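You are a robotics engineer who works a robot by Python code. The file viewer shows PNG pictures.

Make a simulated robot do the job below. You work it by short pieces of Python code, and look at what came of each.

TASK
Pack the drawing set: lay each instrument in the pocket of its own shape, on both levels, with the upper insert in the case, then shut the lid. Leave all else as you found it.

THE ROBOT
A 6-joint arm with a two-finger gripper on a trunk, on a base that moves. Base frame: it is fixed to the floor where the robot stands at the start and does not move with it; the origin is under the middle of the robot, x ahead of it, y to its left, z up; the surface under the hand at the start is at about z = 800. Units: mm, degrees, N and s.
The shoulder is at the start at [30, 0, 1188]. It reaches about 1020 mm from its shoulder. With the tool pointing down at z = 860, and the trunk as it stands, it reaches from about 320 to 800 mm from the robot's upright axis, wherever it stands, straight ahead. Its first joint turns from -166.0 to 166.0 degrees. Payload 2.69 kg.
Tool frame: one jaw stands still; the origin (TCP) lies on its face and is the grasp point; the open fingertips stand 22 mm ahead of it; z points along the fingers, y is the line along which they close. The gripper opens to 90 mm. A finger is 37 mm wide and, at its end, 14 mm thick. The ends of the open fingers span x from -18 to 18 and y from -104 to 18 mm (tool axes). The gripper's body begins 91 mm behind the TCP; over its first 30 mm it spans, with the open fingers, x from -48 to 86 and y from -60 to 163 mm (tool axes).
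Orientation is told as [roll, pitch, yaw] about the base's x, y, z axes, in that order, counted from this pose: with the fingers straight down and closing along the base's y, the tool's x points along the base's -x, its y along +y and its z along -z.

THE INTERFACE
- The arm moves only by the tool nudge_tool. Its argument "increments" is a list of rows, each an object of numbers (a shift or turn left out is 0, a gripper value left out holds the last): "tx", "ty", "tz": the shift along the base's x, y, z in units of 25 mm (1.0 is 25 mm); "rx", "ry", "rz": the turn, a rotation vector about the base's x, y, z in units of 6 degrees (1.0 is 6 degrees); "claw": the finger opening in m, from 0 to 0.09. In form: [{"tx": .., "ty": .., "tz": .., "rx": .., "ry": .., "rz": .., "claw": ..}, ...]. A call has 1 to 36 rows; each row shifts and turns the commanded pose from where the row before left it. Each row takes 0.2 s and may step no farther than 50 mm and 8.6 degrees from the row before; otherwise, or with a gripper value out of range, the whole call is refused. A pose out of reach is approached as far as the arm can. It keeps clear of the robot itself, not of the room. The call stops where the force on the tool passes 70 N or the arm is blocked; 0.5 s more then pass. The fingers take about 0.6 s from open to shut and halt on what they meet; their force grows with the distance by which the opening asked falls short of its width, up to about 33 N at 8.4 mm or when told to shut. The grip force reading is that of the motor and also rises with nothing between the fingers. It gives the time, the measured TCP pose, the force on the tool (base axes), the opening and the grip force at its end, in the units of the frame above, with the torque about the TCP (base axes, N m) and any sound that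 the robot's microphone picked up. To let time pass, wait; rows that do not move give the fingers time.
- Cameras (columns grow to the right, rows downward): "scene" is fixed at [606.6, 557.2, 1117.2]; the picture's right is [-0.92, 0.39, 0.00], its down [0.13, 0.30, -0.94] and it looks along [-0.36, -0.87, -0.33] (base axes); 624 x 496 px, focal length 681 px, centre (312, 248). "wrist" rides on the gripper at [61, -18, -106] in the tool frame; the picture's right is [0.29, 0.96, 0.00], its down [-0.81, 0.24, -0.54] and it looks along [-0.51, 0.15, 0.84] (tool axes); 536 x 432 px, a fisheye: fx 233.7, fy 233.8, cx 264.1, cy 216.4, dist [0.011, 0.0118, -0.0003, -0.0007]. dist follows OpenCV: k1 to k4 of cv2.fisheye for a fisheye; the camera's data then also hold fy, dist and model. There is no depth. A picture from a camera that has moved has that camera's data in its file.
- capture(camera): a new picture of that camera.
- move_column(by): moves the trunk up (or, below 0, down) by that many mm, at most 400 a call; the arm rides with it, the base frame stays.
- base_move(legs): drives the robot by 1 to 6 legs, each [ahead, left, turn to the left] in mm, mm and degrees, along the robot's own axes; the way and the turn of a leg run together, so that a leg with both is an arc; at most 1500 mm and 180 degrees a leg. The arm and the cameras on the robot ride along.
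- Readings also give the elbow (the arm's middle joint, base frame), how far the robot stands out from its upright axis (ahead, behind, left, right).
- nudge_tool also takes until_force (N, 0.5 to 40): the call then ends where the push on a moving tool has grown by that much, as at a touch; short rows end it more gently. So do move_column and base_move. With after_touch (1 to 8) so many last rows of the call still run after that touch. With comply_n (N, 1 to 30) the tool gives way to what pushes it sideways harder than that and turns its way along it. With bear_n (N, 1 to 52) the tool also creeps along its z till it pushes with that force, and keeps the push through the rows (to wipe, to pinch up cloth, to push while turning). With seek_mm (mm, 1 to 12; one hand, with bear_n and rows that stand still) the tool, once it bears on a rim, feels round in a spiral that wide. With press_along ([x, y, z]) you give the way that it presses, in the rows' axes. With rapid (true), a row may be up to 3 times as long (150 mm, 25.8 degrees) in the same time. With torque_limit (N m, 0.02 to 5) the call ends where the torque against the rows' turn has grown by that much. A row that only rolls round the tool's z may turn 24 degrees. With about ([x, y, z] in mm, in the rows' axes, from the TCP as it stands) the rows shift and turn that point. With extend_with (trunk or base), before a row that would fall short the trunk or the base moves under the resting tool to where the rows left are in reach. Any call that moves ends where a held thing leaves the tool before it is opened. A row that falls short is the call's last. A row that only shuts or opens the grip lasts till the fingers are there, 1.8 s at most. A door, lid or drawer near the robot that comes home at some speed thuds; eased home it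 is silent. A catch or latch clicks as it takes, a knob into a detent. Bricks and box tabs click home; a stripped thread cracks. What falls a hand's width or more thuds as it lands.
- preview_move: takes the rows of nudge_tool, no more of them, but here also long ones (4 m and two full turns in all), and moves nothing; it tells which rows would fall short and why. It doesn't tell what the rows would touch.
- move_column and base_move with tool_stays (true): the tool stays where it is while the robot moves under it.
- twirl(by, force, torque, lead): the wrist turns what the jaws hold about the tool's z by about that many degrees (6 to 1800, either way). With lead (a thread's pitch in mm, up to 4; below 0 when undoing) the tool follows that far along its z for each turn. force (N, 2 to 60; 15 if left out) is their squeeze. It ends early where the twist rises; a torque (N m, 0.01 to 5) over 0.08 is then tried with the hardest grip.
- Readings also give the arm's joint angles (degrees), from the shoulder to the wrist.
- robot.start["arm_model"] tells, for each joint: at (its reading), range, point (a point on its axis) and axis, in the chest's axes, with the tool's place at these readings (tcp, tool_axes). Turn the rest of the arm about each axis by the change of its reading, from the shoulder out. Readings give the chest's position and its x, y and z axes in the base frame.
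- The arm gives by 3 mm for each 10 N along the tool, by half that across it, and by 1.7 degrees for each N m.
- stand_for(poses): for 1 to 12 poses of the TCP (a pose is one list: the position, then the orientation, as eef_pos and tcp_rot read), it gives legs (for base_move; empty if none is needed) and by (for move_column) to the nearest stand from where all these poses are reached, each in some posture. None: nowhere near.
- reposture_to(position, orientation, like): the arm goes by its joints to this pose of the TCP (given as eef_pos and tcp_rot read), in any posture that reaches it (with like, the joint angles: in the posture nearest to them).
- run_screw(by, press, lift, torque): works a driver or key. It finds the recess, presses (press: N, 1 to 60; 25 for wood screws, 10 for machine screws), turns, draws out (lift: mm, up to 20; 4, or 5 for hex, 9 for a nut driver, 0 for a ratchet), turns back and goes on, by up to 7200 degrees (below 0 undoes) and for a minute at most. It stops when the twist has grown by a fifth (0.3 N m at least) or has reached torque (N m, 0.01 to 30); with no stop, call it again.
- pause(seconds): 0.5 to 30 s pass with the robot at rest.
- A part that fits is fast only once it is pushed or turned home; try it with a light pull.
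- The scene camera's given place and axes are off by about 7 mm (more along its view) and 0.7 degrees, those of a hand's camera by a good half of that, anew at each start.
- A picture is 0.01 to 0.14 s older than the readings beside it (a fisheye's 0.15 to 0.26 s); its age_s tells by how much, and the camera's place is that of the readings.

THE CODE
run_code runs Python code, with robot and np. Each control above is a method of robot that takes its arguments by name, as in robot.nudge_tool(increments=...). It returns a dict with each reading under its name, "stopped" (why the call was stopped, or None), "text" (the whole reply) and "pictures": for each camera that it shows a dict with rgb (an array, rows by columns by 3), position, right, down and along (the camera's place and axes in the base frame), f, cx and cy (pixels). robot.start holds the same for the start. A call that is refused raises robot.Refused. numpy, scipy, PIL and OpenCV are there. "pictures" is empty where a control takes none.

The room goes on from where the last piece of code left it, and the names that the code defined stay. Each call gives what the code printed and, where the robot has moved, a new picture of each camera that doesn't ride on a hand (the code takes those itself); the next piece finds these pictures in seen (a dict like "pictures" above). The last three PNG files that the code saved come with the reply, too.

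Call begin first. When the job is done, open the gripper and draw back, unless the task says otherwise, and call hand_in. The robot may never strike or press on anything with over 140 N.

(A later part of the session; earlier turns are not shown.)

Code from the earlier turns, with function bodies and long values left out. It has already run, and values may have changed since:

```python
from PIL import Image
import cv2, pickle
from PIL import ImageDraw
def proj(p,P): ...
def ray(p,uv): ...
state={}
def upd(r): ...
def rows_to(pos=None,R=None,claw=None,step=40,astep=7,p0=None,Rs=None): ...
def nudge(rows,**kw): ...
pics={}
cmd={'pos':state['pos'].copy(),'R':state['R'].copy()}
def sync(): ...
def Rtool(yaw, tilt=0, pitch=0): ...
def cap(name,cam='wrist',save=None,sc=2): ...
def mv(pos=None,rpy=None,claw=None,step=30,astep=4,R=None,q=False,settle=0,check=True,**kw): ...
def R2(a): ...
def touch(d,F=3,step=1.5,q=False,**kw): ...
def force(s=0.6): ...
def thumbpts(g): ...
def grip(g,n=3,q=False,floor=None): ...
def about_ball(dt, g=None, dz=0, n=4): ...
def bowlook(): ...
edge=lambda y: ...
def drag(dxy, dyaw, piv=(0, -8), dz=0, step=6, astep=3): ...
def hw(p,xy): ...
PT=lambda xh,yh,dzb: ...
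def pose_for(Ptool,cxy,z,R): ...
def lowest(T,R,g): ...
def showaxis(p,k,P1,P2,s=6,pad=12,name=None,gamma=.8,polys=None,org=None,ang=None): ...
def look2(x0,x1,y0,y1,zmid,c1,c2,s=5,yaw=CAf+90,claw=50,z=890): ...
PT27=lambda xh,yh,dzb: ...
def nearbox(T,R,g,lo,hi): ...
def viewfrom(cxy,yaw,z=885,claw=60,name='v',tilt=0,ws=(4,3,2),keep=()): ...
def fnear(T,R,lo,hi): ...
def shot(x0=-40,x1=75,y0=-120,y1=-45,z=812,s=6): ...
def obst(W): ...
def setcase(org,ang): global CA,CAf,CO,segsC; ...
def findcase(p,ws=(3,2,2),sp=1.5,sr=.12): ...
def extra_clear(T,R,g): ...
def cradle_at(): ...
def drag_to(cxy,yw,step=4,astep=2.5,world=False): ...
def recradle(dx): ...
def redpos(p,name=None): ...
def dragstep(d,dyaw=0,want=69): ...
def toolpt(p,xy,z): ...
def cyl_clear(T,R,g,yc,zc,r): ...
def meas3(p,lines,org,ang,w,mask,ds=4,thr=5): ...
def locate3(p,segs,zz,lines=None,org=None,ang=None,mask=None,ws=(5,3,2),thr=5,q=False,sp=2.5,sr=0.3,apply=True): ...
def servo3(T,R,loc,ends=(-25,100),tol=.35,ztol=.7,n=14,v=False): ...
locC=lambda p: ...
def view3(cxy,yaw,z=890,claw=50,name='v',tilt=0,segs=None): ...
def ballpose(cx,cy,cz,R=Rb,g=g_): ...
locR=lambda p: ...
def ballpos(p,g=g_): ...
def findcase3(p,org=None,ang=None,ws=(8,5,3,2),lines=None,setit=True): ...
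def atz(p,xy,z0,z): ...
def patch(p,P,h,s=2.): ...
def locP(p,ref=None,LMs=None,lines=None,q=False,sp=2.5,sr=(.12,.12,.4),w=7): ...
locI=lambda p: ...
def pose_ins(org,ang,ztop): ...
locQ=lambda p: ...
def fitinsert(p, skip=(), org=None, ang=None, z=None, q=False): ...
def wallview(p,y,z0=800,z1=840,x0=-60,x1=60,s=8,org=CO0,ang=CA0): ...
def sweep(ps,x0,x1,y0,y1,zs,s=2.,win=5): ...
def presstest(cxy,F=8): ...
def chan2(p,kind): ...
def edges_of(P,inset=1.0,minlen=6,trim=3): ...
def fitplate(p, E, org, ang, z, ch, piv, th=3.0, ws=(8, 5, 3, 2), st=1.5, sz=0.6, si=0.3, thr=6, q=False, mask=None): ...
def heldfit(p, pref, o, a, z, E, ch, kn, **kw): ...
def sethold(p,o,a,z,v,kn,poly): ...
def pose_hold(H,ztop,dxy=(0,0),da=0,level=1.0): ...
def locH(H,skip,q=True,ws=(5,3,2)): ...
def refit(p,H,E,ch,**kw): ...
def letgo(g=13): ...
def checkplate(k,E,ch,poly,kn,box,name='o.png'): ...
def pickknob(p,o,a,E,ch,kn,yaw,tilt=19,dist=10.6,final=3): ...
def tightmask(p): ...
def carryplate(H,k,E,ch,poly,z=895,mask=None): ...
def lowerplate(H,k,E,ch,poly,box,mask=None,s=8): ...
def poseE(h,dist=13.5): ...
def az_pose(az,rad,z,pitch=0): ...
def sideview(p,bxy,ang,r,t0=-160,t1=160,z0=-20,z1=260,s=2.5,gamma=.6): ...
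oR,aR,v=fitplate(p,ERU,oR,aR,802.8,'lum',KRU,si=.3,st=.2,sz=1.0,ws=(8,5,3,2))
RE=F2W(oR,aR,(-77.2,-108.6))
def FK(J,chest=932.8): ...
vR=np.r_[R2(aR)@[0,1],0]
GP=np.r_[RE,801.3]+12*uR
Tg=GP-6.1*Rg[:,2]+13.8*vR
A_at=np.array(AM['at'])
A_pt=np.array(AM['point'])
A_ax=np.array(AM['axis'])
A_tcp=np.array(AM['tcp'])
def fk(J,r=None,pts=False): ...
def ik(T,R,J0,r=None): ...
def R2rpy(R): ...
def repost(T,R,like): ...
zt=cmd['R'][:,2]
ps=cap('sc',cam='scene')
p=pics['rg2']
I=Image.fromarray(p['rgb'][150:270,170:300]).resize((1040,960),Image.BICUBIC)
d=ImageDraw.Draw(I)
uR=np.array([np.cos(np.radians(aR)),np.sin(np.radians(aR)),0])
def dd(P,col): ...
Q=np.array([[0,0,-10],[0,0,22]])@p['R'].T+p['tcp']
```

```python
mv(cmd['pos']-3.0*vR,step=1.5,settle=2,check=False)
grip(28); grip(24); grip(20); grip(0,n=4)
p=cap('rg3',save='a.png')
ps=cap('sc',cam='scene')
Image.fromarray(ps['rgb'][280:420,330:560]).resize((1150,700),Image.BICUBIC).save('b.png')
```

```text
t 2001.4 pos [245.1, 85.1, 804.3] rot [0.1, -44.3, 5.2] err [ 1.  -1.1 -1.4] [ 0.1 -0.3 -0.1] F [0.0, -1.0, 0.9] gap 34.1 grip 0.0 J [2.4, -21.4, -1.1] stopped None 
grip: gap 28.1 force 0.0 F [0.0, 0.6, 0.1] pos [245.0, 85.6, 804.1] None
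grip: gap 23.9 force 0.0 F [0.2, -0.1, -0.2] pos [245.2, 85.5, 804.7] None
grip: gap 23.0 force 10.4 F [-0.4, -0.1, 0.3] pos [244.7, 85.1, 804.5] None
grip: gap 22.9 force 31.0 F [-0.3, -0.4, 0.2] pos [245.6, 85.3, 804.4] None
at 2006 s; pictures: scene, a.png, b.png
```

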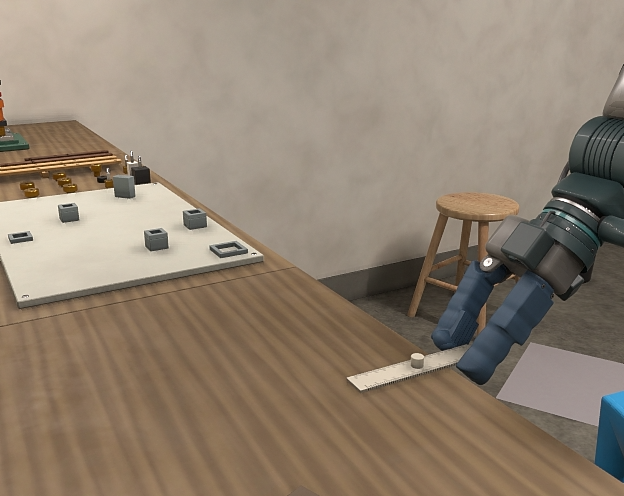

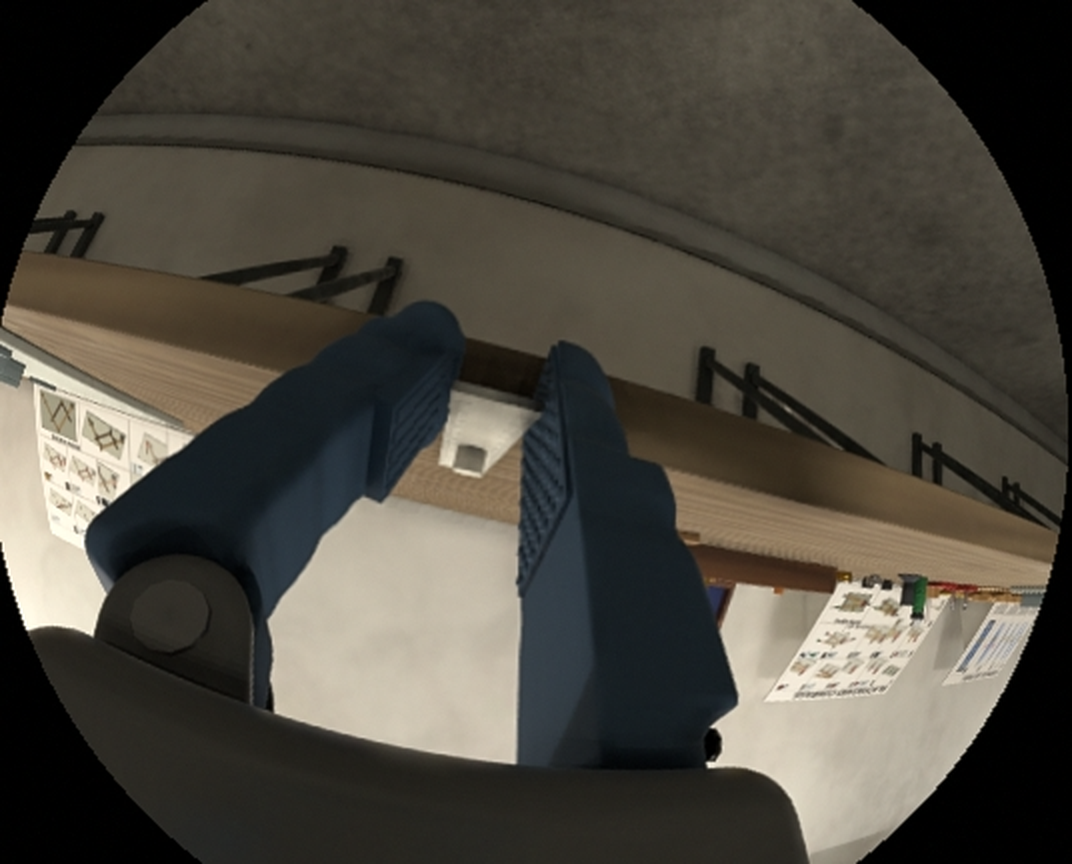

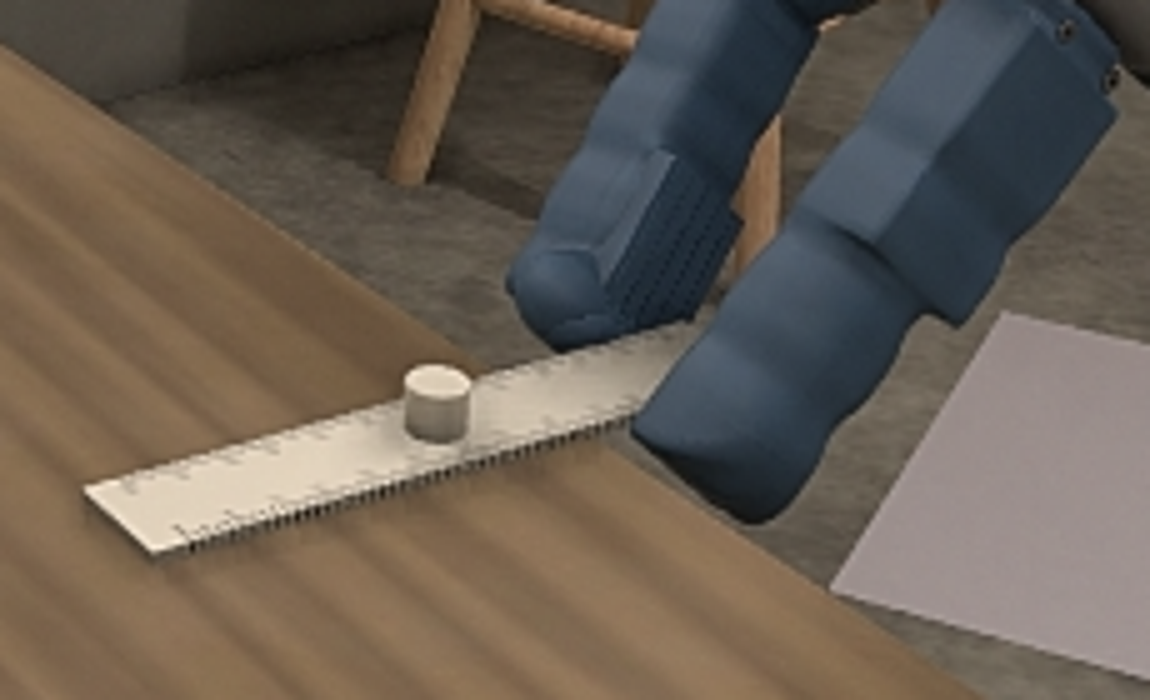

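```python
mv(cmd['pos']+[0,0,25],step=5,settle=1)
mv(cmd['pos']+[70,0,0],step=15,settle=1)
p=cap('rg4')
force(3)
p2=cap('rg5')
ims=[Image.fromarray(pics[n]['rgb'][150:270,190:300]).resize((440,480),Image.BICUBIC) for n in ('rg3','rg4','rg5')]
W=Image.new('RGB',(1320,480)); [W.paste(i,(440*k,0)) for k,i in enumerate(ims)]; W.save('a.png')
ps=cap('sc',cam='scene')
Image.fromarray(ps['rgb'][240:420,250:520]).resize((1080,720),Image.BICUBIC).save('b.png')
```

```text
t 2007.7 pos [244.8, 86.2, 831.6] rot [0.1, -44.0, 5.3] err [0.7 0.  0.9] [ 0.1  0.  -0. ] F [-0.8, -0.4, 0.0] gap 22.9 grip 31.6 J [3.5, -16.4, -2.2] stopped None 
t 2009.2 pos [316.3, 84.9, 827.7] rot [-0.1, -44.4, 5.6] err [ 2.2 -1.3 -3. ] [-0.  -0.4  0.2] F [-0.2, -0.1, 0.6] gap 22.9 grip 31.4 J [1.1, -12.1, -1.0] stopped None
at 2012 s; pictures: scene, a.png, b.png
```

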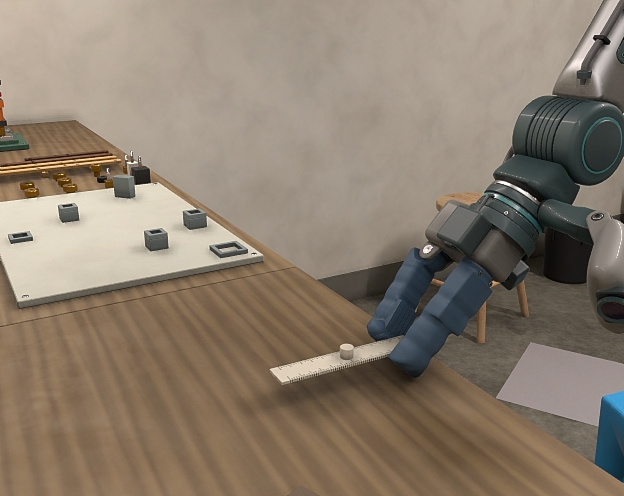

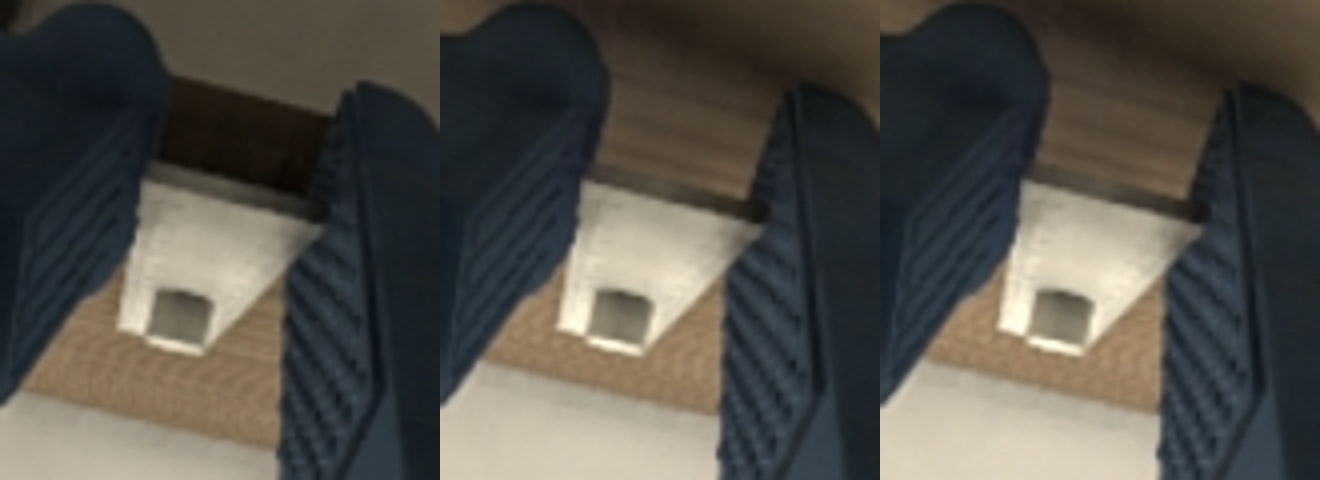

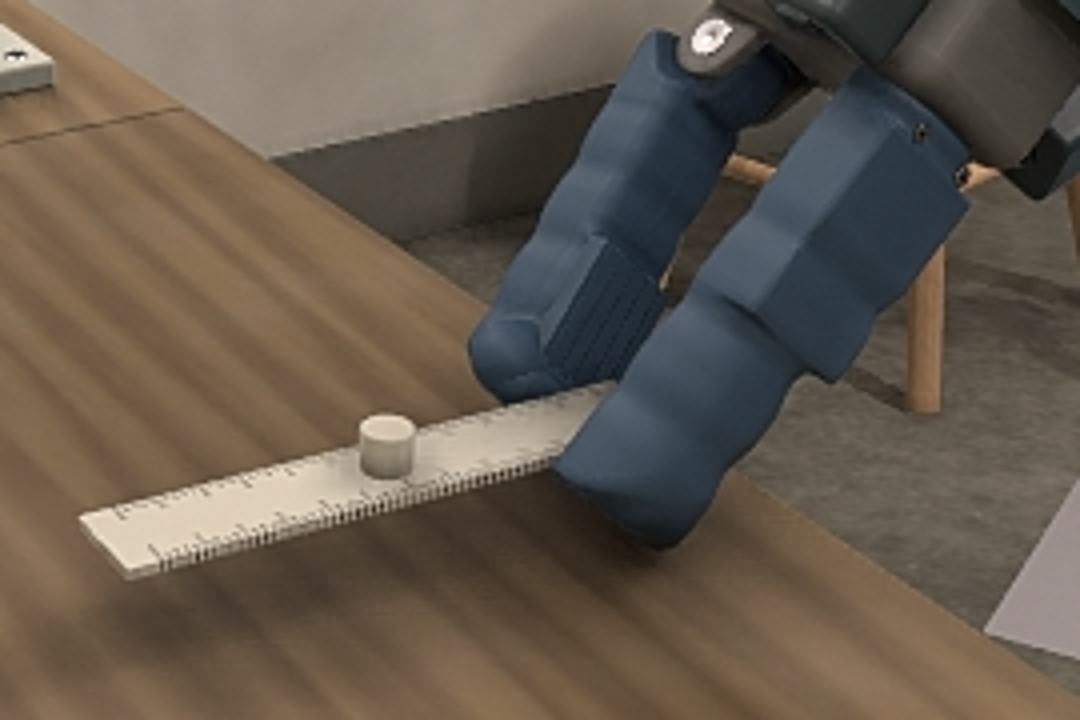

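```python
mv(cmd['pos']+[0,0,45],step=15,settle=1)
mv([300,86,915],R=Rtool(aR,0,0),step=12,astep=4,settle=2)
pA=cap('sw0')
r=touch([0,0,-30],F=1.5,step=0.8)
F,Tq=force(1.0); print(F,Tq,state['pos'],cmd['pos'])
pB=cap('sw1')
ps=cap('sc',cam='scene')
Image.fromarray(ps['rgb'][220:420,230:500]).resize((1080,800),Image.BICUBIC).save('b.png')
def strip(names,fn='a.png',box=(190,150,300,270),sc=4):
    ims=[Image.fromarray(pics[n]['rgb'][box[1]:box[3],box[0]:box[2]]).resize(((box[2]-box[0])*sc,(box[3]-box[1])*sc),Image.BICUBIC) for n in names]
    W=Image.new('RGB',(sum(i.width for i in ims),ims[0].height)); [W.paste(i,(ims[0].width*k,0)) for k,i in enumerate(ims)]; W.save(fn)
strip(['rg5','sw0','sw1'])
```

```text
t 2013.4 pos [315.0, 86.1, 874.6] rot [-0.1, -44.4, 5.6] err [ 0.9 -0.1 -1.1] [-0.  -0.4  0.2] F [0.1, 0.3, -0.8] gap 22.9 grip 31.5 J [3.9, -5.0, -3.6] stopped None 
t 2016.2 pos [301.0, 86.3, 914.8] rot [0.0, 0.0, 5.2] err [ 1.   0.3 -0.2] [ 0.   0.  -0.2] F [0.7, -0.7, -1.3] gap 22.9 grip 31.5 J [0.1, 64.6, 0.5] stopped None 
touch [301.7, 84.9, 892.3] [0.1, -0.1, 5.4] F [-0.3, -0.2, 1.1] gap 22.9 stopped stopped in row 30: the force on the tool
[0.7 1.  0.8] [ 0.   -0.11  0.03] [301.6  84.9 892.3] [300.   86.  892.3]
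at 2024 s; pictures: scene, b.png, a.png
```

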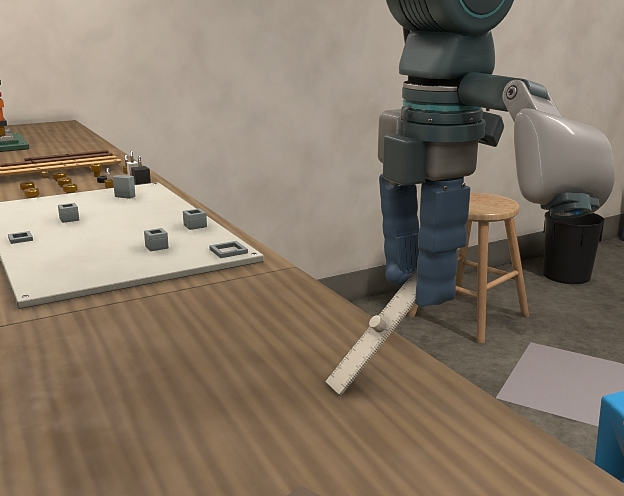

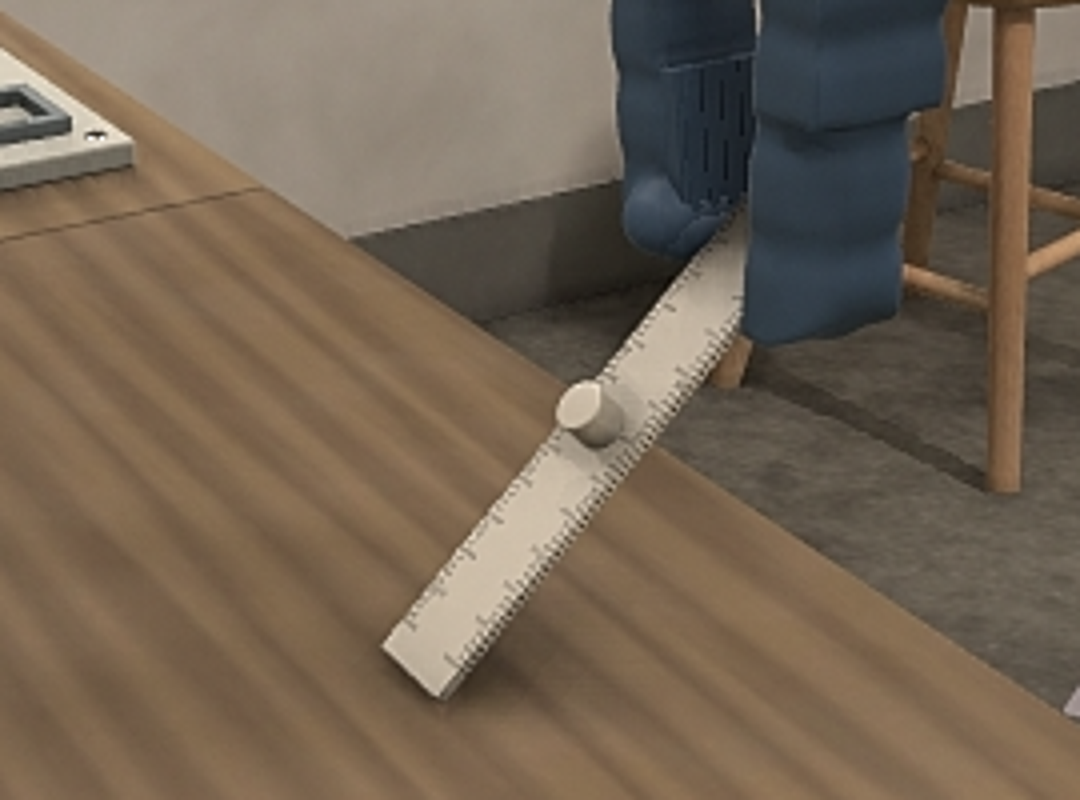

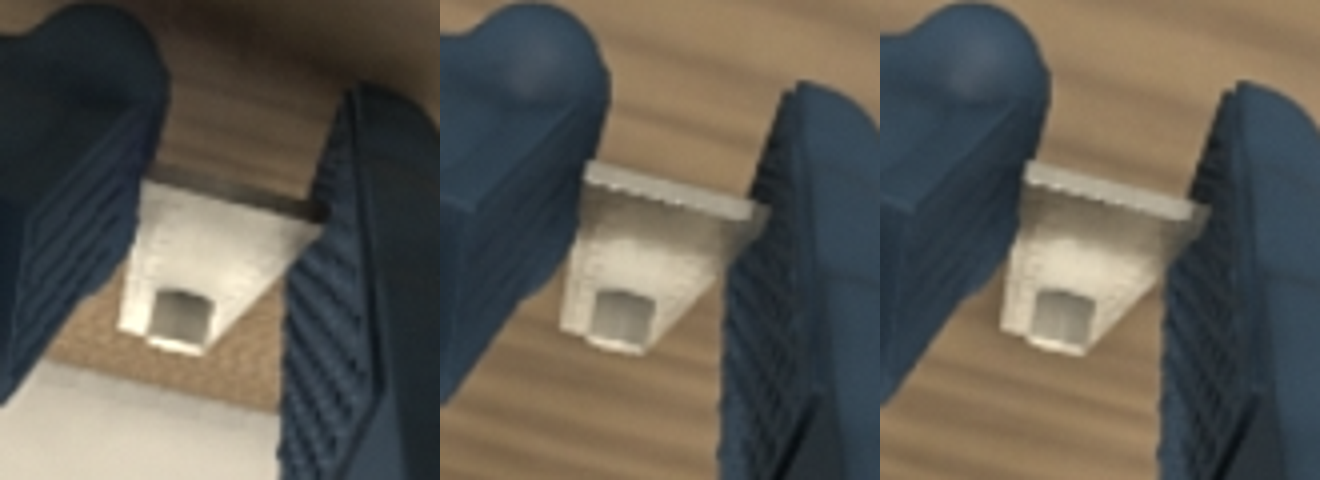

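```python
for k in range(3):
    mv(cmd['pos']+[0,0,-0.7],q=True,check=False,settle=1)
    F,Tq=force(0.8); print(k,F,Tq,state['pos'],state['r'].get('mean force'))
pB=cap('sw2')
mv(cmd['pos']+[0,0,8],q=True,check=False,settle=1,step=3)
F,Tq=force(0.8); print(F,Tq)
pC=cap('sw3')
strip(['sw0','sw2','sw3'],box=(205,195,265,250),sc=8)
```

```text
0 [-0.3 -0.4  0.6] [-0.01 -0.04 -0.02] [301.7  85.4 892.3] [-0.19, -0.3, 0.99]
1 [-0.8 -1.   2.6] [-0.06 -0.13 -0.06] [301.1  86.9 892.7] [-0.92, -0.68, 2.33]
2 [ 0.7 -0.6  2.9] [ 0.02 -0.34 -0.02] [300.2  88.6 891.8] [1.32, -0.49, 2.57]
[-0.7  0.3 -1.1] [-0.02  0.02 -0.01]
at 2029 s; pictures: scene, a.png
```

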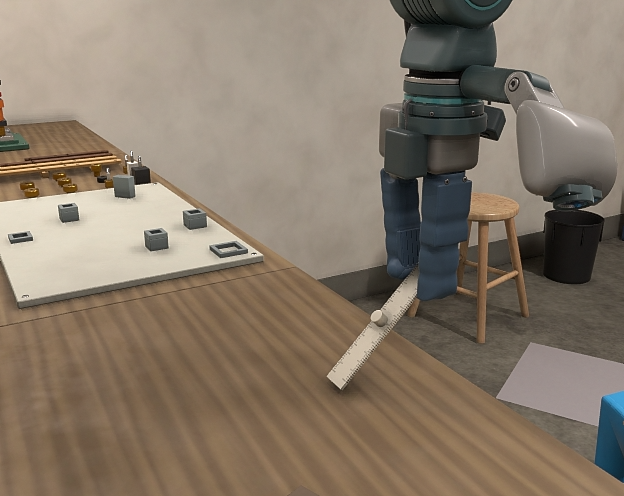

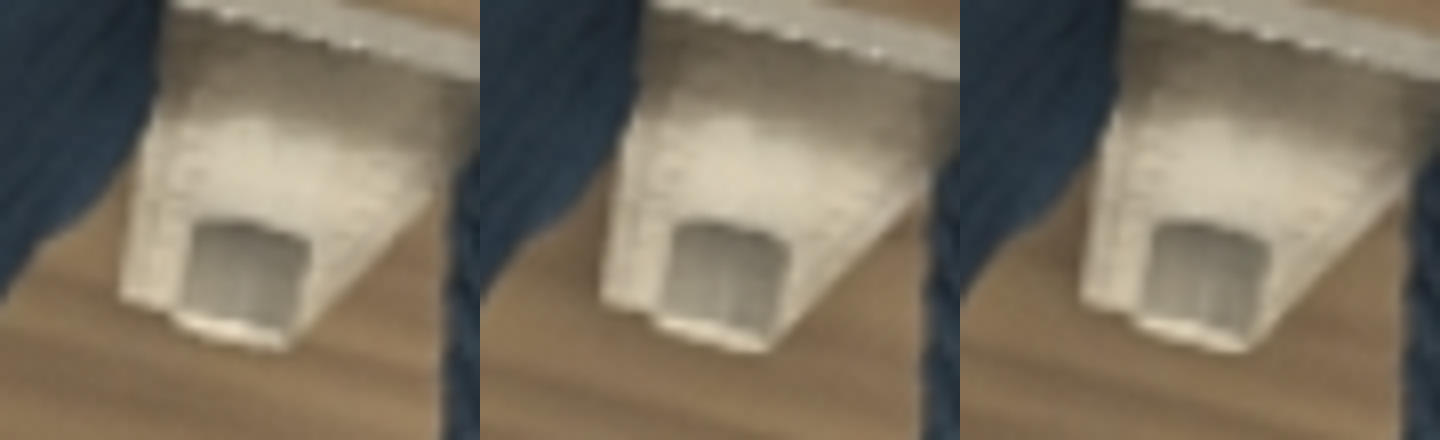

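```python
TIP=np.array([-87.6,-11.5,92.7])   # ruler's lowest tip corner, tool frame
r0=state['r']; print(r0['chest position'],r0['robot x, y, heading'])
print(A_pt.round(1),A_ax.round(2),A_at,A_tcp)
print([ (j['range']) for j in robot.start['arm_model']['joints']] if isinstance(robot.start['arm_model'],dict) and 'joints' in robot.start['arm_model'] else robot.start['arm_model'])
from scipy.optimize import minimize
def floorpose(J2,J4,J6,J1=0):
    T,R,P=fk([J1,J2,0,J4,0,J6,0],pts=True); return T,R,P
for J2,J4,J6 in [(118,62,0),(118,55,7),(118,51,11),(118,51,15),(118,45,17),(118,45,22)]:
    T,R,P=floorpose(J2,J4,J6); tip=T+R@TIP
    print(J2,J4,J6,'T',(T-P[0]*[1,1,0]).round(1),'pitch',R2rpy(R).round(1),'tip',(tip-P[0]*[1,1,0]).round(1),'elbow',(P[3]-P[0]*[1,1,0]).round(0))
```

```text
[-300.0, 26.6, 933.3] [-304.8, 28.7, 0.7]
[[  27.7    1.6 -172.4]
 [  27.4    1.9    0.7]
 [  68.4  -33.1  109.8]
 [ 191.2 -137.5  346.9]
 [ 267.1 -202.1  269.5]
 [ 375.4 -294.1   58.3]
 [ 375.6 -294.2  -11.7]] [[ 0.   -0.   -1.  ]
 [ 0.65  0.76  0.  ]
 [ 0.    0.    0.  ]
 [ 0.65  0.76  0.  ]
 [ 0.43 -0.36 -0.83]
 [ 0.65  0.76  0.  ]
 [ 0.   -0.   -1.  ]] [ 40.37  26.44   0.   119.79   0.03  33.69 -40.41] [ 376.2 -294.6 -179.7]
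{'at': [40.37, 26.44, 0.0, 119.79, 0.03, 33.69, -40.41], 'range': [[-164.0, 164.0], [-84.0, 118.0], [0.0, 0.0], [2.0, 147.0], [-164.0, 164.0], [-115.0, 115.0], [-172.0, 172.0]], 'point': [[27.7, 1.6, -172.4], [27.4, 1.9, 0.7], [68.4, -33.1, 109.8], [191.2, -137.5, 346.9], [267.1, -202.1, 269.5], [375.4, -294.1, 58.3], [375.6, -294.2, -11.7]], 'axis': [[0.0022, -0.0016, -1.0], [0.6477, 0.7619, 0.0002], [0.0, 0.0, 0.0], [0.6477, 0.7619, 0.0002], [0.4253, -0.3614, -0.8298], [0.6481, 0.7615, 0.0006], [0.0035, -0.0022, -1.0]], 'slides': [False, False, False, False, False, False, False], 'tcp': [376.2, -294.6, -179.7], 'tool_axes': [[-1.0, -0.0001, -0.0035], [-0.0001, 1.0, -0.0022], [0.0035, -0.0022, -1.0]]}
118 62 0 T [378.5   2.2  95.8] pitch [-0.1  0.1  0.5] tip [466.1  -8.7   3. ] elbow [340.   3. 708.]
118 55 7 T [423.8   2.6 103.3] pitch [-0.1  0.1  0.5] tip [511.4  -8.3  10.6] elbow [340.   3. 708.]
118 51 11 T [449.2   2.8 110.1] pitch [-0.1  0.1  0.5] tip [536.8  -8.1  17.4] elbow [340.   3. 708.]
118 51 15 T [432.6   2.7 110.7] pitch [-0.1  4.1  0.5] tip [513.5  -8.3  12.1] elbow [340.   3. 708.]
118 45 17 T [486.2   3.2 123.6] pitch [-0.1  0.1  0.5] tip [573.9  -7.7  30.8] elbow [340.   3. 708.]
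118 45 22 T [465.5   3.  124.5] pitch [-0.1  5.1  0.5] tip [544.7  -8.   24.5] elbow [340.   3. 708.]
at 2029 s; pictures: none, as the robot has not moved
```

```python
def j1xy():
    r=state['r']; return (np.array(r['chest position'])+np.array(r['chest axes']).T@A_pt[0])[:2]
def pol(az,rad,z,pitch=0,dyaw=0):
    # TCP pose in the arm's plane, about the first joint's axis; pitch>0 tilts the fingers toward the robot
    c=j1xy(); return np.r_[c+rad*np.array([np.cos(np.radians(az)),np.sin(np.radians(az))]),z],Rtool(az+dyaw,0,pitch)
def curpol():
    d=cmd['pos'][:2]-j1xy(); return np.degrees(np.arctan2(d[1],d[0])),np.linalg.norm(d),cmd['pos'][2]
def arcto(az1,rad1,z1,pitch0,pitch1,n=None,astep=3,step=25,q=False,**kw):
    az0,rad0,z0=curpol()
    if n is None: n=int(max(1,np.ceil(abs(az1-az0)/astep),np.ceil(np.hypot(rad1-rad0,z1-z0)/step),np.ceil(abs(pitch1-pitch0)/astep),np.ceil(abs(np.radians(az1-az0))*rad1/step)))
    rows=[]; P,Rr=cmd['pos'],cmd['R']
    for k in range(1,n+1):
        f=k/n; T,R=pol(az0+(az1-az0)*f,rad0+(rad1-rad0)*f,z0+(z1-z0)*f,pitch0+(pitch1-pitch0)*f)
        rows+=rows_to(T,R,None,45,8,P,Rr); P,Rr=T,R
    r=nudge(rows+[dict()],**kw)
    if r['stopped']: sync()
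    else: cmd['pos'],cmd['R']=P,Rr
    if not q: print('t',r['t'],'pos',r['eef_pos'],'rot',r['tcp_rot'],'err',(state['pos']-cmd['pos']).round(1),'F',r['ft_force'],'J',r['joint angles'],'gap',r['finger_gap'],'stopped',r['stopped'])
    return r
mv(cmd['pos']+[0,0,50],step=20)
print(curpol())
arcto(5,450,950,0,0)
arcto(-70,450,950,0,0,astep=4,step=35)
b=state['r']['robot x, y, heading']; print(b)
d=R2(-b[2])@(np.array([-195,115])-np.array(b[:2]))
r=upd(robot.base_move(legs=[[float(d[0]),float(d[1]),0]])); sync(); print(r['text'])
p=cap('f0',save='a.png')
```

```text
t 2030.3 pos [298.9, 86.3, 948.3] rot [0.1, 0.0, 5.3] err [-1.1  0.3  0.1] [ 0.1  0.  -0.1] F [-0.2, -0.5, -0.1] gap 22.9 grip 31.7 J [0.1, 68.9, 0.6] stopped None 
(np.float64(5.7417607237518515), np.float64(575.7375239474343), np.float64(948.1999999999998))
t 2032.0 pos [177.4, 70.2, 951.3] rot [0.0, -0.2, 4.8] err [2.  2.6 1.3] F [-0.5, 0.7, -0.1] J [-4.9, 8.4, 0.0, 109.2, 0.1, 62.0, 0.5] gap 22.9 stopped None
t 2037.0 pos [-117.4, -393.9, 951.5] rot [0.0, -0.2, -70.0] err [2.1 0.6 1.5] F [0.3, 0.2, -0.4] J [70.2, 8.0, 0.0, 109.8, 0.0, 61.8, 0.3] gap 22.9 stopped None
[-304.8, 28.7, 0.7]
t: 2038.6
eef_pos: [-8.6, -307.6, 949.8]
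tcp_rot: [0.0, -0.2, -70.0]
ft_force: [-0.6, -0.3, 0.4]
torque: [0.02, 0.0, -0.02]
finger_gap: 22.9
grasp_force: 30.8
joint angles: [70.2, 8.1, 0.0, 109.8, 0.0, 61.8, 0.3]
elbow: [-131.7, 25.4, 1329.1]
trunk travel left (down, up): [-3.0, 537.0]
robot x, y, heading: [-194.6, 115.4, 0.6]
stands out: [356.0, 270.0, 270.0, 477.0]
chest position: [-193.6, 112.8, 933.9]
chest axes: [[1.0, 0.0091, -0.0011], [-0.0091, 1.0, 0.0017], [0.0012, -0.0016, 1.0]]
stops so far: 1
at 2039 s; pictures: scene, a.png
```

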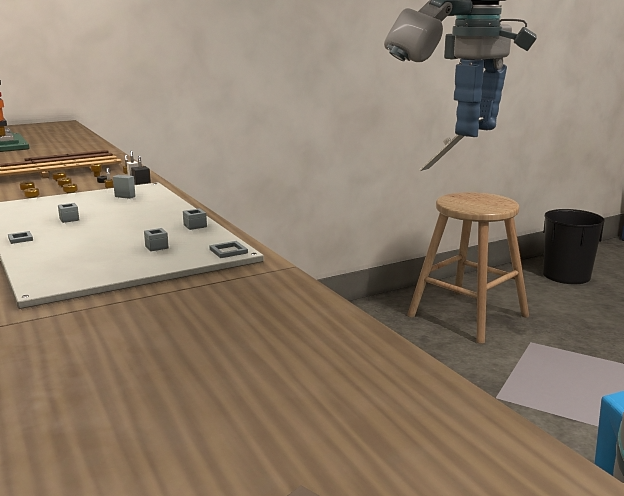

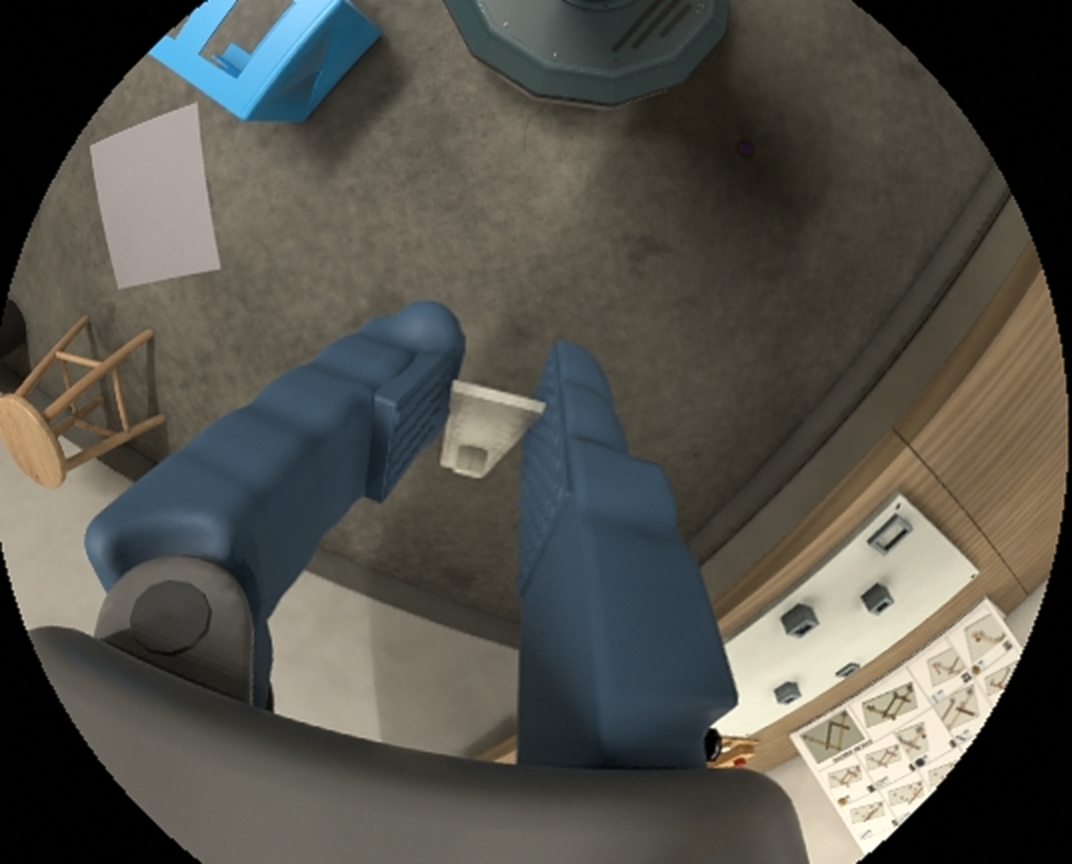

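```python
az,rad,z=curpol(); print(az,rad,z)
for zz in (700,500,300,200,150):
    T,R=pol(az,430,zz,4); J,e=ik(T,R,[70,80,0,80,0,20,0]); _,_,P=fk(J,pts=True); print(zz,J.round(1),round(e,2),P[3].round(0))
arcto(az,440,500,0,4,step=35)
arcto(az,425,200,4,4,step=30)
p=cap('f1',save='a.png')
```

```text
-69.55418349531126 450.93551511124264 949.8
700 [ 70.   32.    0.  122.3  -0.1  29.7   0.1] 0.0 [ -80. -118. 1258.]
500 [ 70.1  59.6   0.  114.7  -0.4   9.8   0.3] 0.0 [ -37. -232. 1106.]
300 [70.1 87.7  0.  92.3 -0.9  4.   0.8] 0.0 [ -24. -266.  912.]
200 [ 70.1 102.4   0.   74.7  -0.5   7.    0.5] 0.0 [ -31. -249.  809.]
150 [ 70.1 110.6   0.   63.1  -0.3  10.3   0.3] 0.0 [ -38. -228.  755.]
t 2042.5 pos [-14.7, -297.1, 501.1] rot [-0.1, 3.9, -69.5] err [-2.3  0.3  1.1] F [-0.4, -0.6, -0.7] J [70.3, 59.2, 0.0, 114.0, -0.3, 10.6, 0.0] gap 22.9 stopped None
t 2045.2 pos [-16.6, -282.8, 202.2] rot [-0.1, 3.9, -69.5] err [1.7 1.7 2.2] F [-0.1, 0.4, -0.2] J [70.1, 101.5, 0.0, 77.0, -0.5, 5.2, 0.4] gap 22.9 stopped None
at 2045 s; pictures: scene, a.png
```

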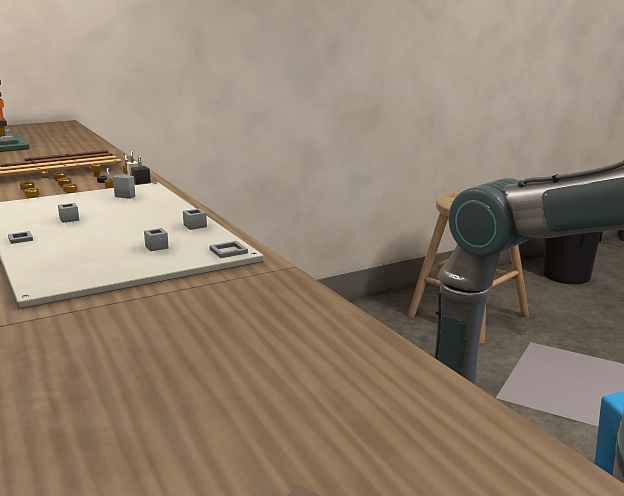

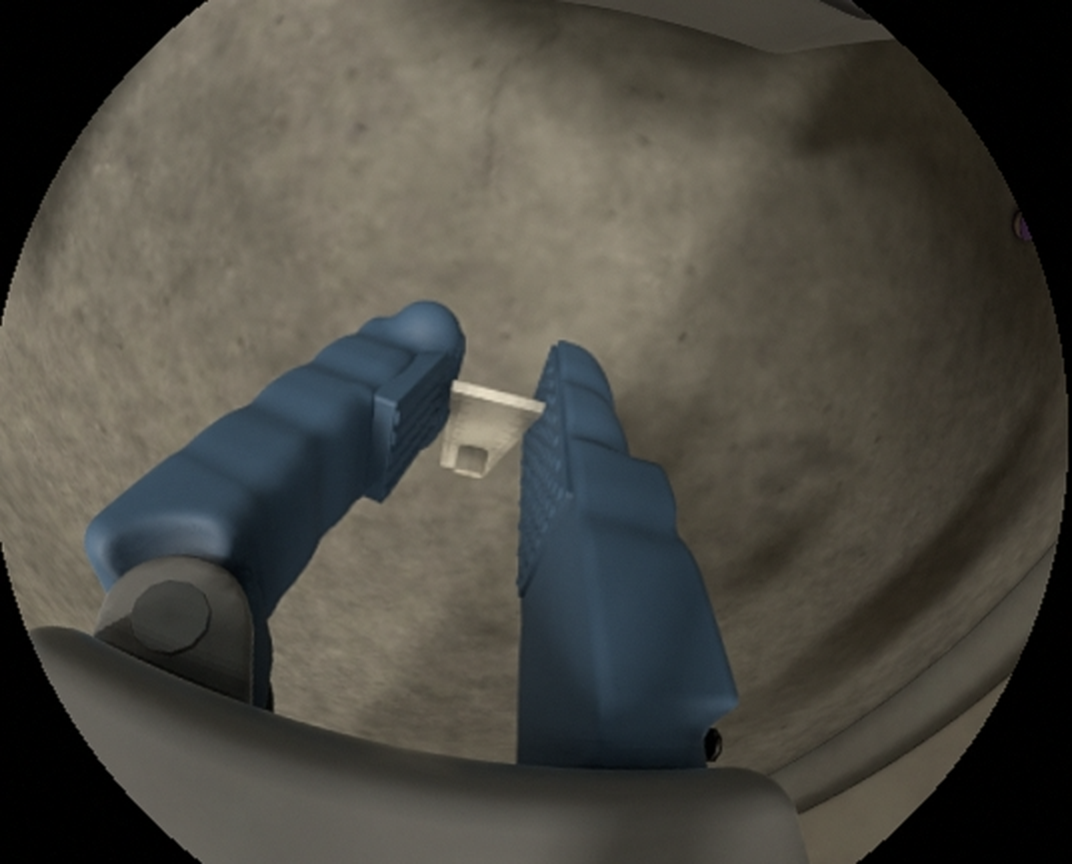

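```python
def tipw(P=None,R=None): 
    return (state['pos'] if P is None else P)+(state['R'] if R is None else R)@TIP
def tippose(az,rad,z,pitch):
    # pose that puts the ruler's tip at radius rad, height z (the TCP is in the arm's plane)
    o=Rtool(0,0,pitch)@TIP; return pol(az,rad-o[0],z-o[2],pitch)
az,rad,z=curpol()
for pitch in (2,4,6,8,10,12):
    out=[]
    for rt in (400,420,440,460,480,500,520):
        T,R=tippose(az,rt,0,pitch); J,e=ik(T,R,[70,115,0,60,0,10,0]); out.append('%d:%.1f/%.0f'%(rt,J[1],J[5]))
    print(pitch,out)
T,R=tippose(az,465,20,6); c=j1xy()
arcto(az,np.linalg.norm(T[:2]-c),T[2],4,6,step=15)
print(tipw())
r=touch([0,0,-28],F=1.2,step=1.0); print(tipw(),r['joint angles'],r['trunk travel left (down, up)'])
print(force(0.8))
```

```text
2 ['400:117.8/-7', '420:117.7/-4', '440:117.8/-0', '460:118.2/3', '480:118.7/6', '500:119.6/10', '520:120.9/14']
4 ['400:117.3/-3', '420:117.3/0', '440:117.6/3', '460:118.0/7', '480:118.7/10', '500:119.7/14', '520:121.2/18']
6 ['400:117.0/1', '420:117.1/4', '440:117.4/7', '460:118.0/10', '480:118.9/14', '500:120.1/18', '520:121.9/22']
8 ['400:116.7/4', '420:117.0/7', '440:117.4/11', '460:118.1/14', '480:119.2/18', '500:120.7/22', '520:122.8/27']
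10 ['400:116.6/8', '420:117.0/11', '440:117.6/15', '460:118.5/18', '480:119.7/22', '500:121.5/27', '520:124.3/32']
12 ['400:116.7/12', '420:117.2/15', '440:117.9/19', '460:119.0/23', '480:120.5/27', '500:122.8/32', '520:126.7/38']
t 2047.0 pos [-32.3, -245.9, 122.4] rot [0.0, 6.0, -69.4] err [-0.9  3.5  1.1] F [0.1, 0.0, 0.4] J [70.3, 113.8, 0.0, 64.1, -0.5, 7.9, 0.3] gap 22.9 stopped None
[ -15.8214699  -322.42557723   21.05112692]
touch [-31.7, -248.5, 102.2] [0.0, 5.9, -69.4] F [-0.1, -1.0, 0.2] gap 22.9 stopped stopped in row 23: the force on the tool
[ -15.15927515 -325.19104366    0.98642263] [70.3, 117.9, 0.0, 57.5, -0.3, 10.3, 0.1] [-3.0, 537.0]
(array([-0.1, -0.8,  1.1]), array([ 0.  ,  0.01, -0.01]))
at 2053 s; pictures: scene
```

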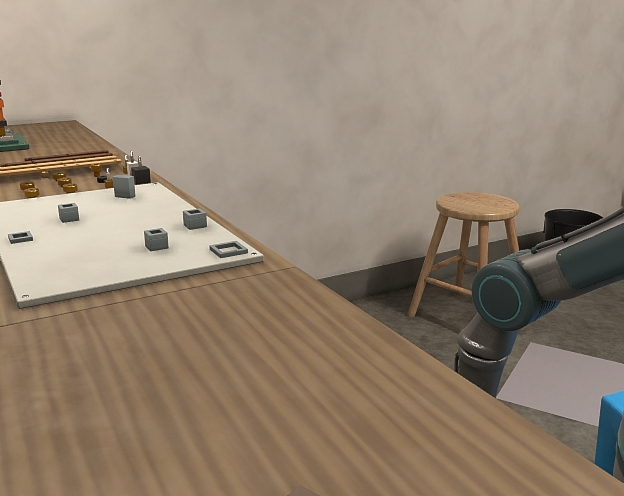

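```python
def tipto(az,rt,z,pitch,p0=None,**kw):
    T,R=tippose(az,rt,z,pitch); c=j1xy()
    if p0 is None: p0=np.degrees(np.arcsin(-(cmd['R'][:2,2]@(cmd['pos'][:2]-c))/np.linalg.norm(cmd['pos'][:2]-c)))
    return arcto(az,np.linalg.norm(T[:2]-c),T[2],p0,pitch,**kw)
az,rad,z=curpol()
tipto(az,480,24,5,step=10)
tipto(-30,480,24,5,astep=3,step=25)
r=tipto(-14,480,24,5,astep=2,step=15)
print(r['elbow'],r['stands out'])
p=cap('f2',save='a.png')
```

```text
t 2054.0 pos [-26.8, -261.3, 123.4] rot [-0.1, 5.3, -69.4] err [ 0.   0.4 -0.6] F [0.5, -0.3, -0.9] J [70.2, 114.0, 0.0, 62.0, -0.4, 9.1, 0.1] gap 22.9 stopped None
t 2057.4 pos [179.3, -84.4, 125.6] rot [0.1, 4.8, -29.9] err [-1.   2.1  1.6] F [0.0, -0.4, -0.8] J [30.5, 113.5, 0.0, 63.3, 0.8, 7.9, -0.9] gap 22.9 stopped None
t 2059.7 pos [224.9, 20.8, 122.8] rot [0.0, 5.1, -14.0] err [ 0.9  3.4 -1.2] F [0.4, -0.2, -0.1] J [14.1, 114.0, 0.0, 61.9, 0.3, 9.0, 0.1] gap 22.9 stopped None
[175.5, 31.3, 732.2] [526.0, 270.0, 270.0, 270.0]
at 2060 s; pictures: scene, a.png
```

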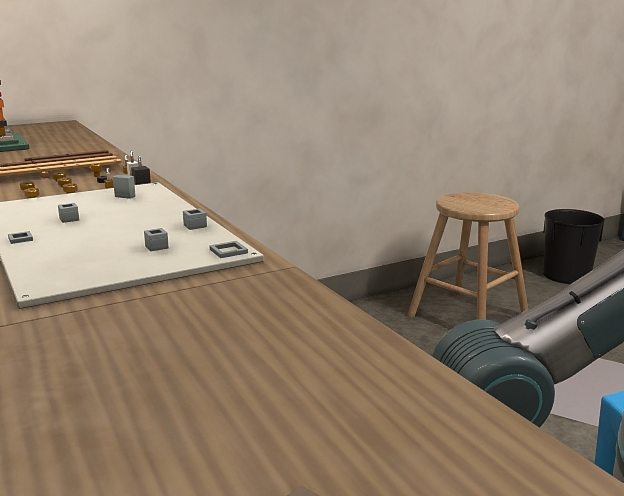

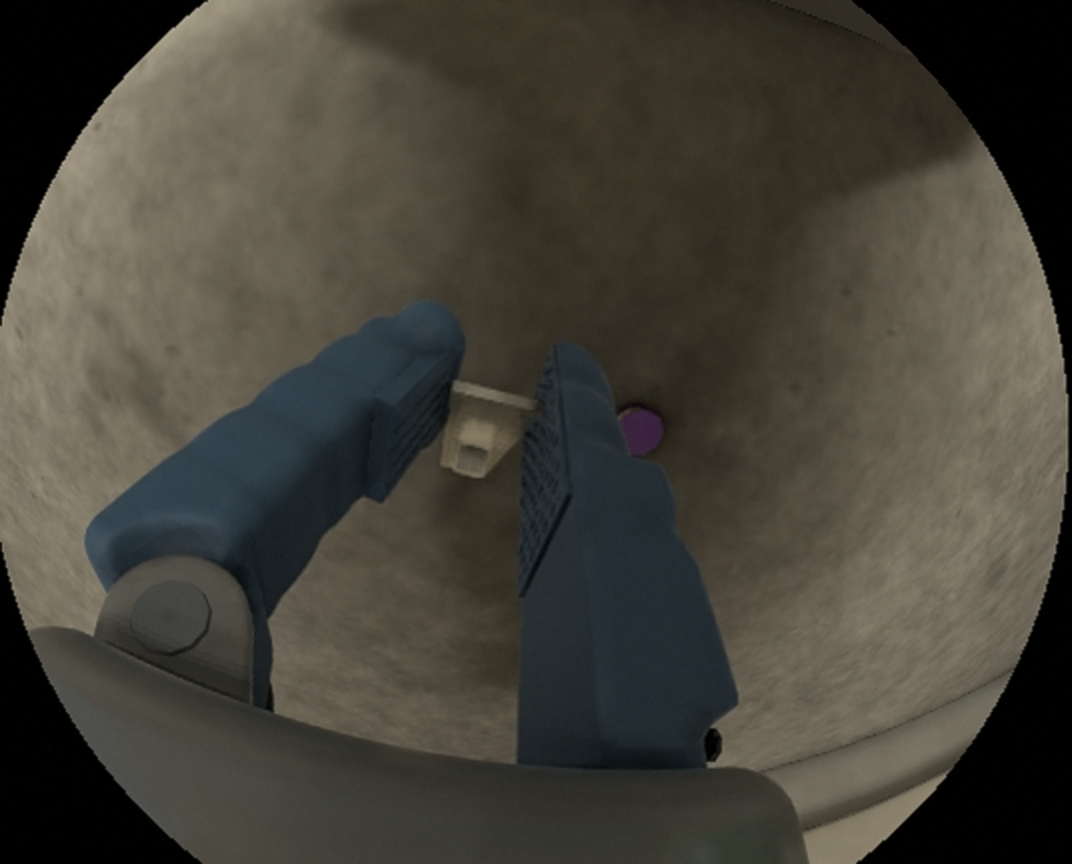

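```python
def purple(p):
    im=p['rgb'].astype(float); im=cv2.GaussianBlur(im,(0,0),0.6)
    s=im.sum(-1)+12
    return ((im[...,0]+im[...,2])/2-im[...,1])/s
def spoolblob(p,th=0.055):
    m=(purple(p)>th)&(p['rgb'].astype(int).sum(-1)>35)
    n,lab,st,ce=cv2.connectedComponentsWithStats(m.astype(np.uint8))
    if n<2: return None
    k=1+np.argmax(st[1:,4]); return lab==k
def onz(p,uv,z):
    d=ray(p,uv); c=np.array(p['position']); return c+d*((z-c[2])/d[...,2])[...,None]
def spoolflat(p,z=14.0):
    m=spoolblob(p); v,u=np.nonzero(m); W=onz(p,np.stack([u,v],-1),z)[:,:2]
    (cx,cy),rr=cv2.minEnclosingCircle(W.astype(np.float32))
    return np.array([cx,cy]),rr,W.mean(0),len(u)
def topol(xy):
    d=np.array(xy[:2])-j1xy(); return np.degrees(np.arctan2(d[1],d[0])),np.linalg.norm(d)
def zoom(p,P,fn='a.png',w=45,sc=10,gamma=.6,lines=()):
    uv=proj(p,P); u0,v0=int(uv[0]-w),int(uv[1]-w); u0=max(u0,0); v0=max(v0,0)
    im=(255*(p['rgb'][v0:v0+2*w,u0:u0+2*w]/255.)**gamma).astype(np.uint8)
    I=Image.fromarray(im).resize((im.shape[1]*sc,im.shape[0]*sc),Image.BICUBIC); d=ImageDraw.Draw(I)
    for L,col in lines:
        q=(proj(p,np.array(L))+.5-[u0,v0])*sc; d.line([tuple(x) for x in q],fill=col)
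    if fn: I.save(fn)
    return I
def circ(c,r,n=np.array([0,0,1.]),k=40):
    n=np.array(n,float); a=np.cross(n,[1,0.3,0.2]); a/=np.linalg.norm(a); b=np.cross(n,a); t=np.linspace(0,2*np.pi,k)
    return np.array(c)+r*(np.cos(t)[:,None]*a+np.sin(t)[:,None]*b)
p=pics['f2']; c,rr,cm,n=spoolflat(p); print(c,rr,cm,n,topol(c))
zoom(p,np.r_[c,14],w=30,sc=14,lines=[(circ(np.r_[c,14],14.25),(0,255,0)),(circ(np.r_[c,0],14.25),(255,255,0))])
```

```text
[280.69769287  82.29912567] 16.656278610229492 [280.20590871  85.23633695] 426 (np.float64(-4.226670082403225), np.float64(447.0795448512861))
at 2060 s; pictures: a.png
```

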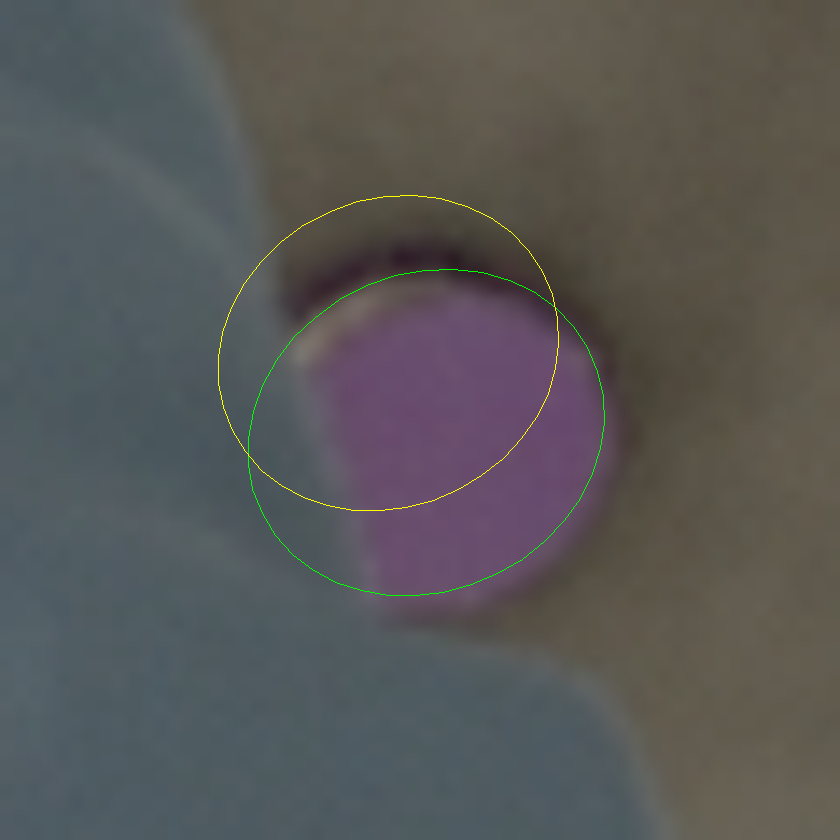

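```python
r=tipto(-2.6,482,24,5,astep=2,step=15,until_force=6)
print(r['elbow'],tipw(),topol(tipw()))
p=cap('f3')
ru=lambda p:[(np.array([[8.7,0,-5],[-89.5,0,90],[-89.5,-23.5,90],[8.7,-23.5,-5]])@p['R'].T+p['tcp'],(255,0,0))]
c=np.array([282.5,83])
zoom(p,np.r_[c,14],w=40,sc=11,lines=[(circ(np.r_[c,14],14.25),(0,255,0)),(circ(np.r_[c,0],14.25),(255,255,0))]+ru(p))
```

```text
t 2063.4 pos [236.1, 97.3, 123.8] rot [-0.2, 4.8, -2.7] err [-1.1  0.3 -0.2] F [-0.7, -0.5, -0.2] J [2.6, 114.0, 0.0, 61.9, -1.2, 8.7, 1.7] gap 22.9 stopped None
[189.7, 101.0, 731.2] [314.99398243  81.74280074  24.13549736] (np.float64(-4.090993634131146), np.float64(481.0857043129766))
at 2063 s; pictures: scene, a.png
```

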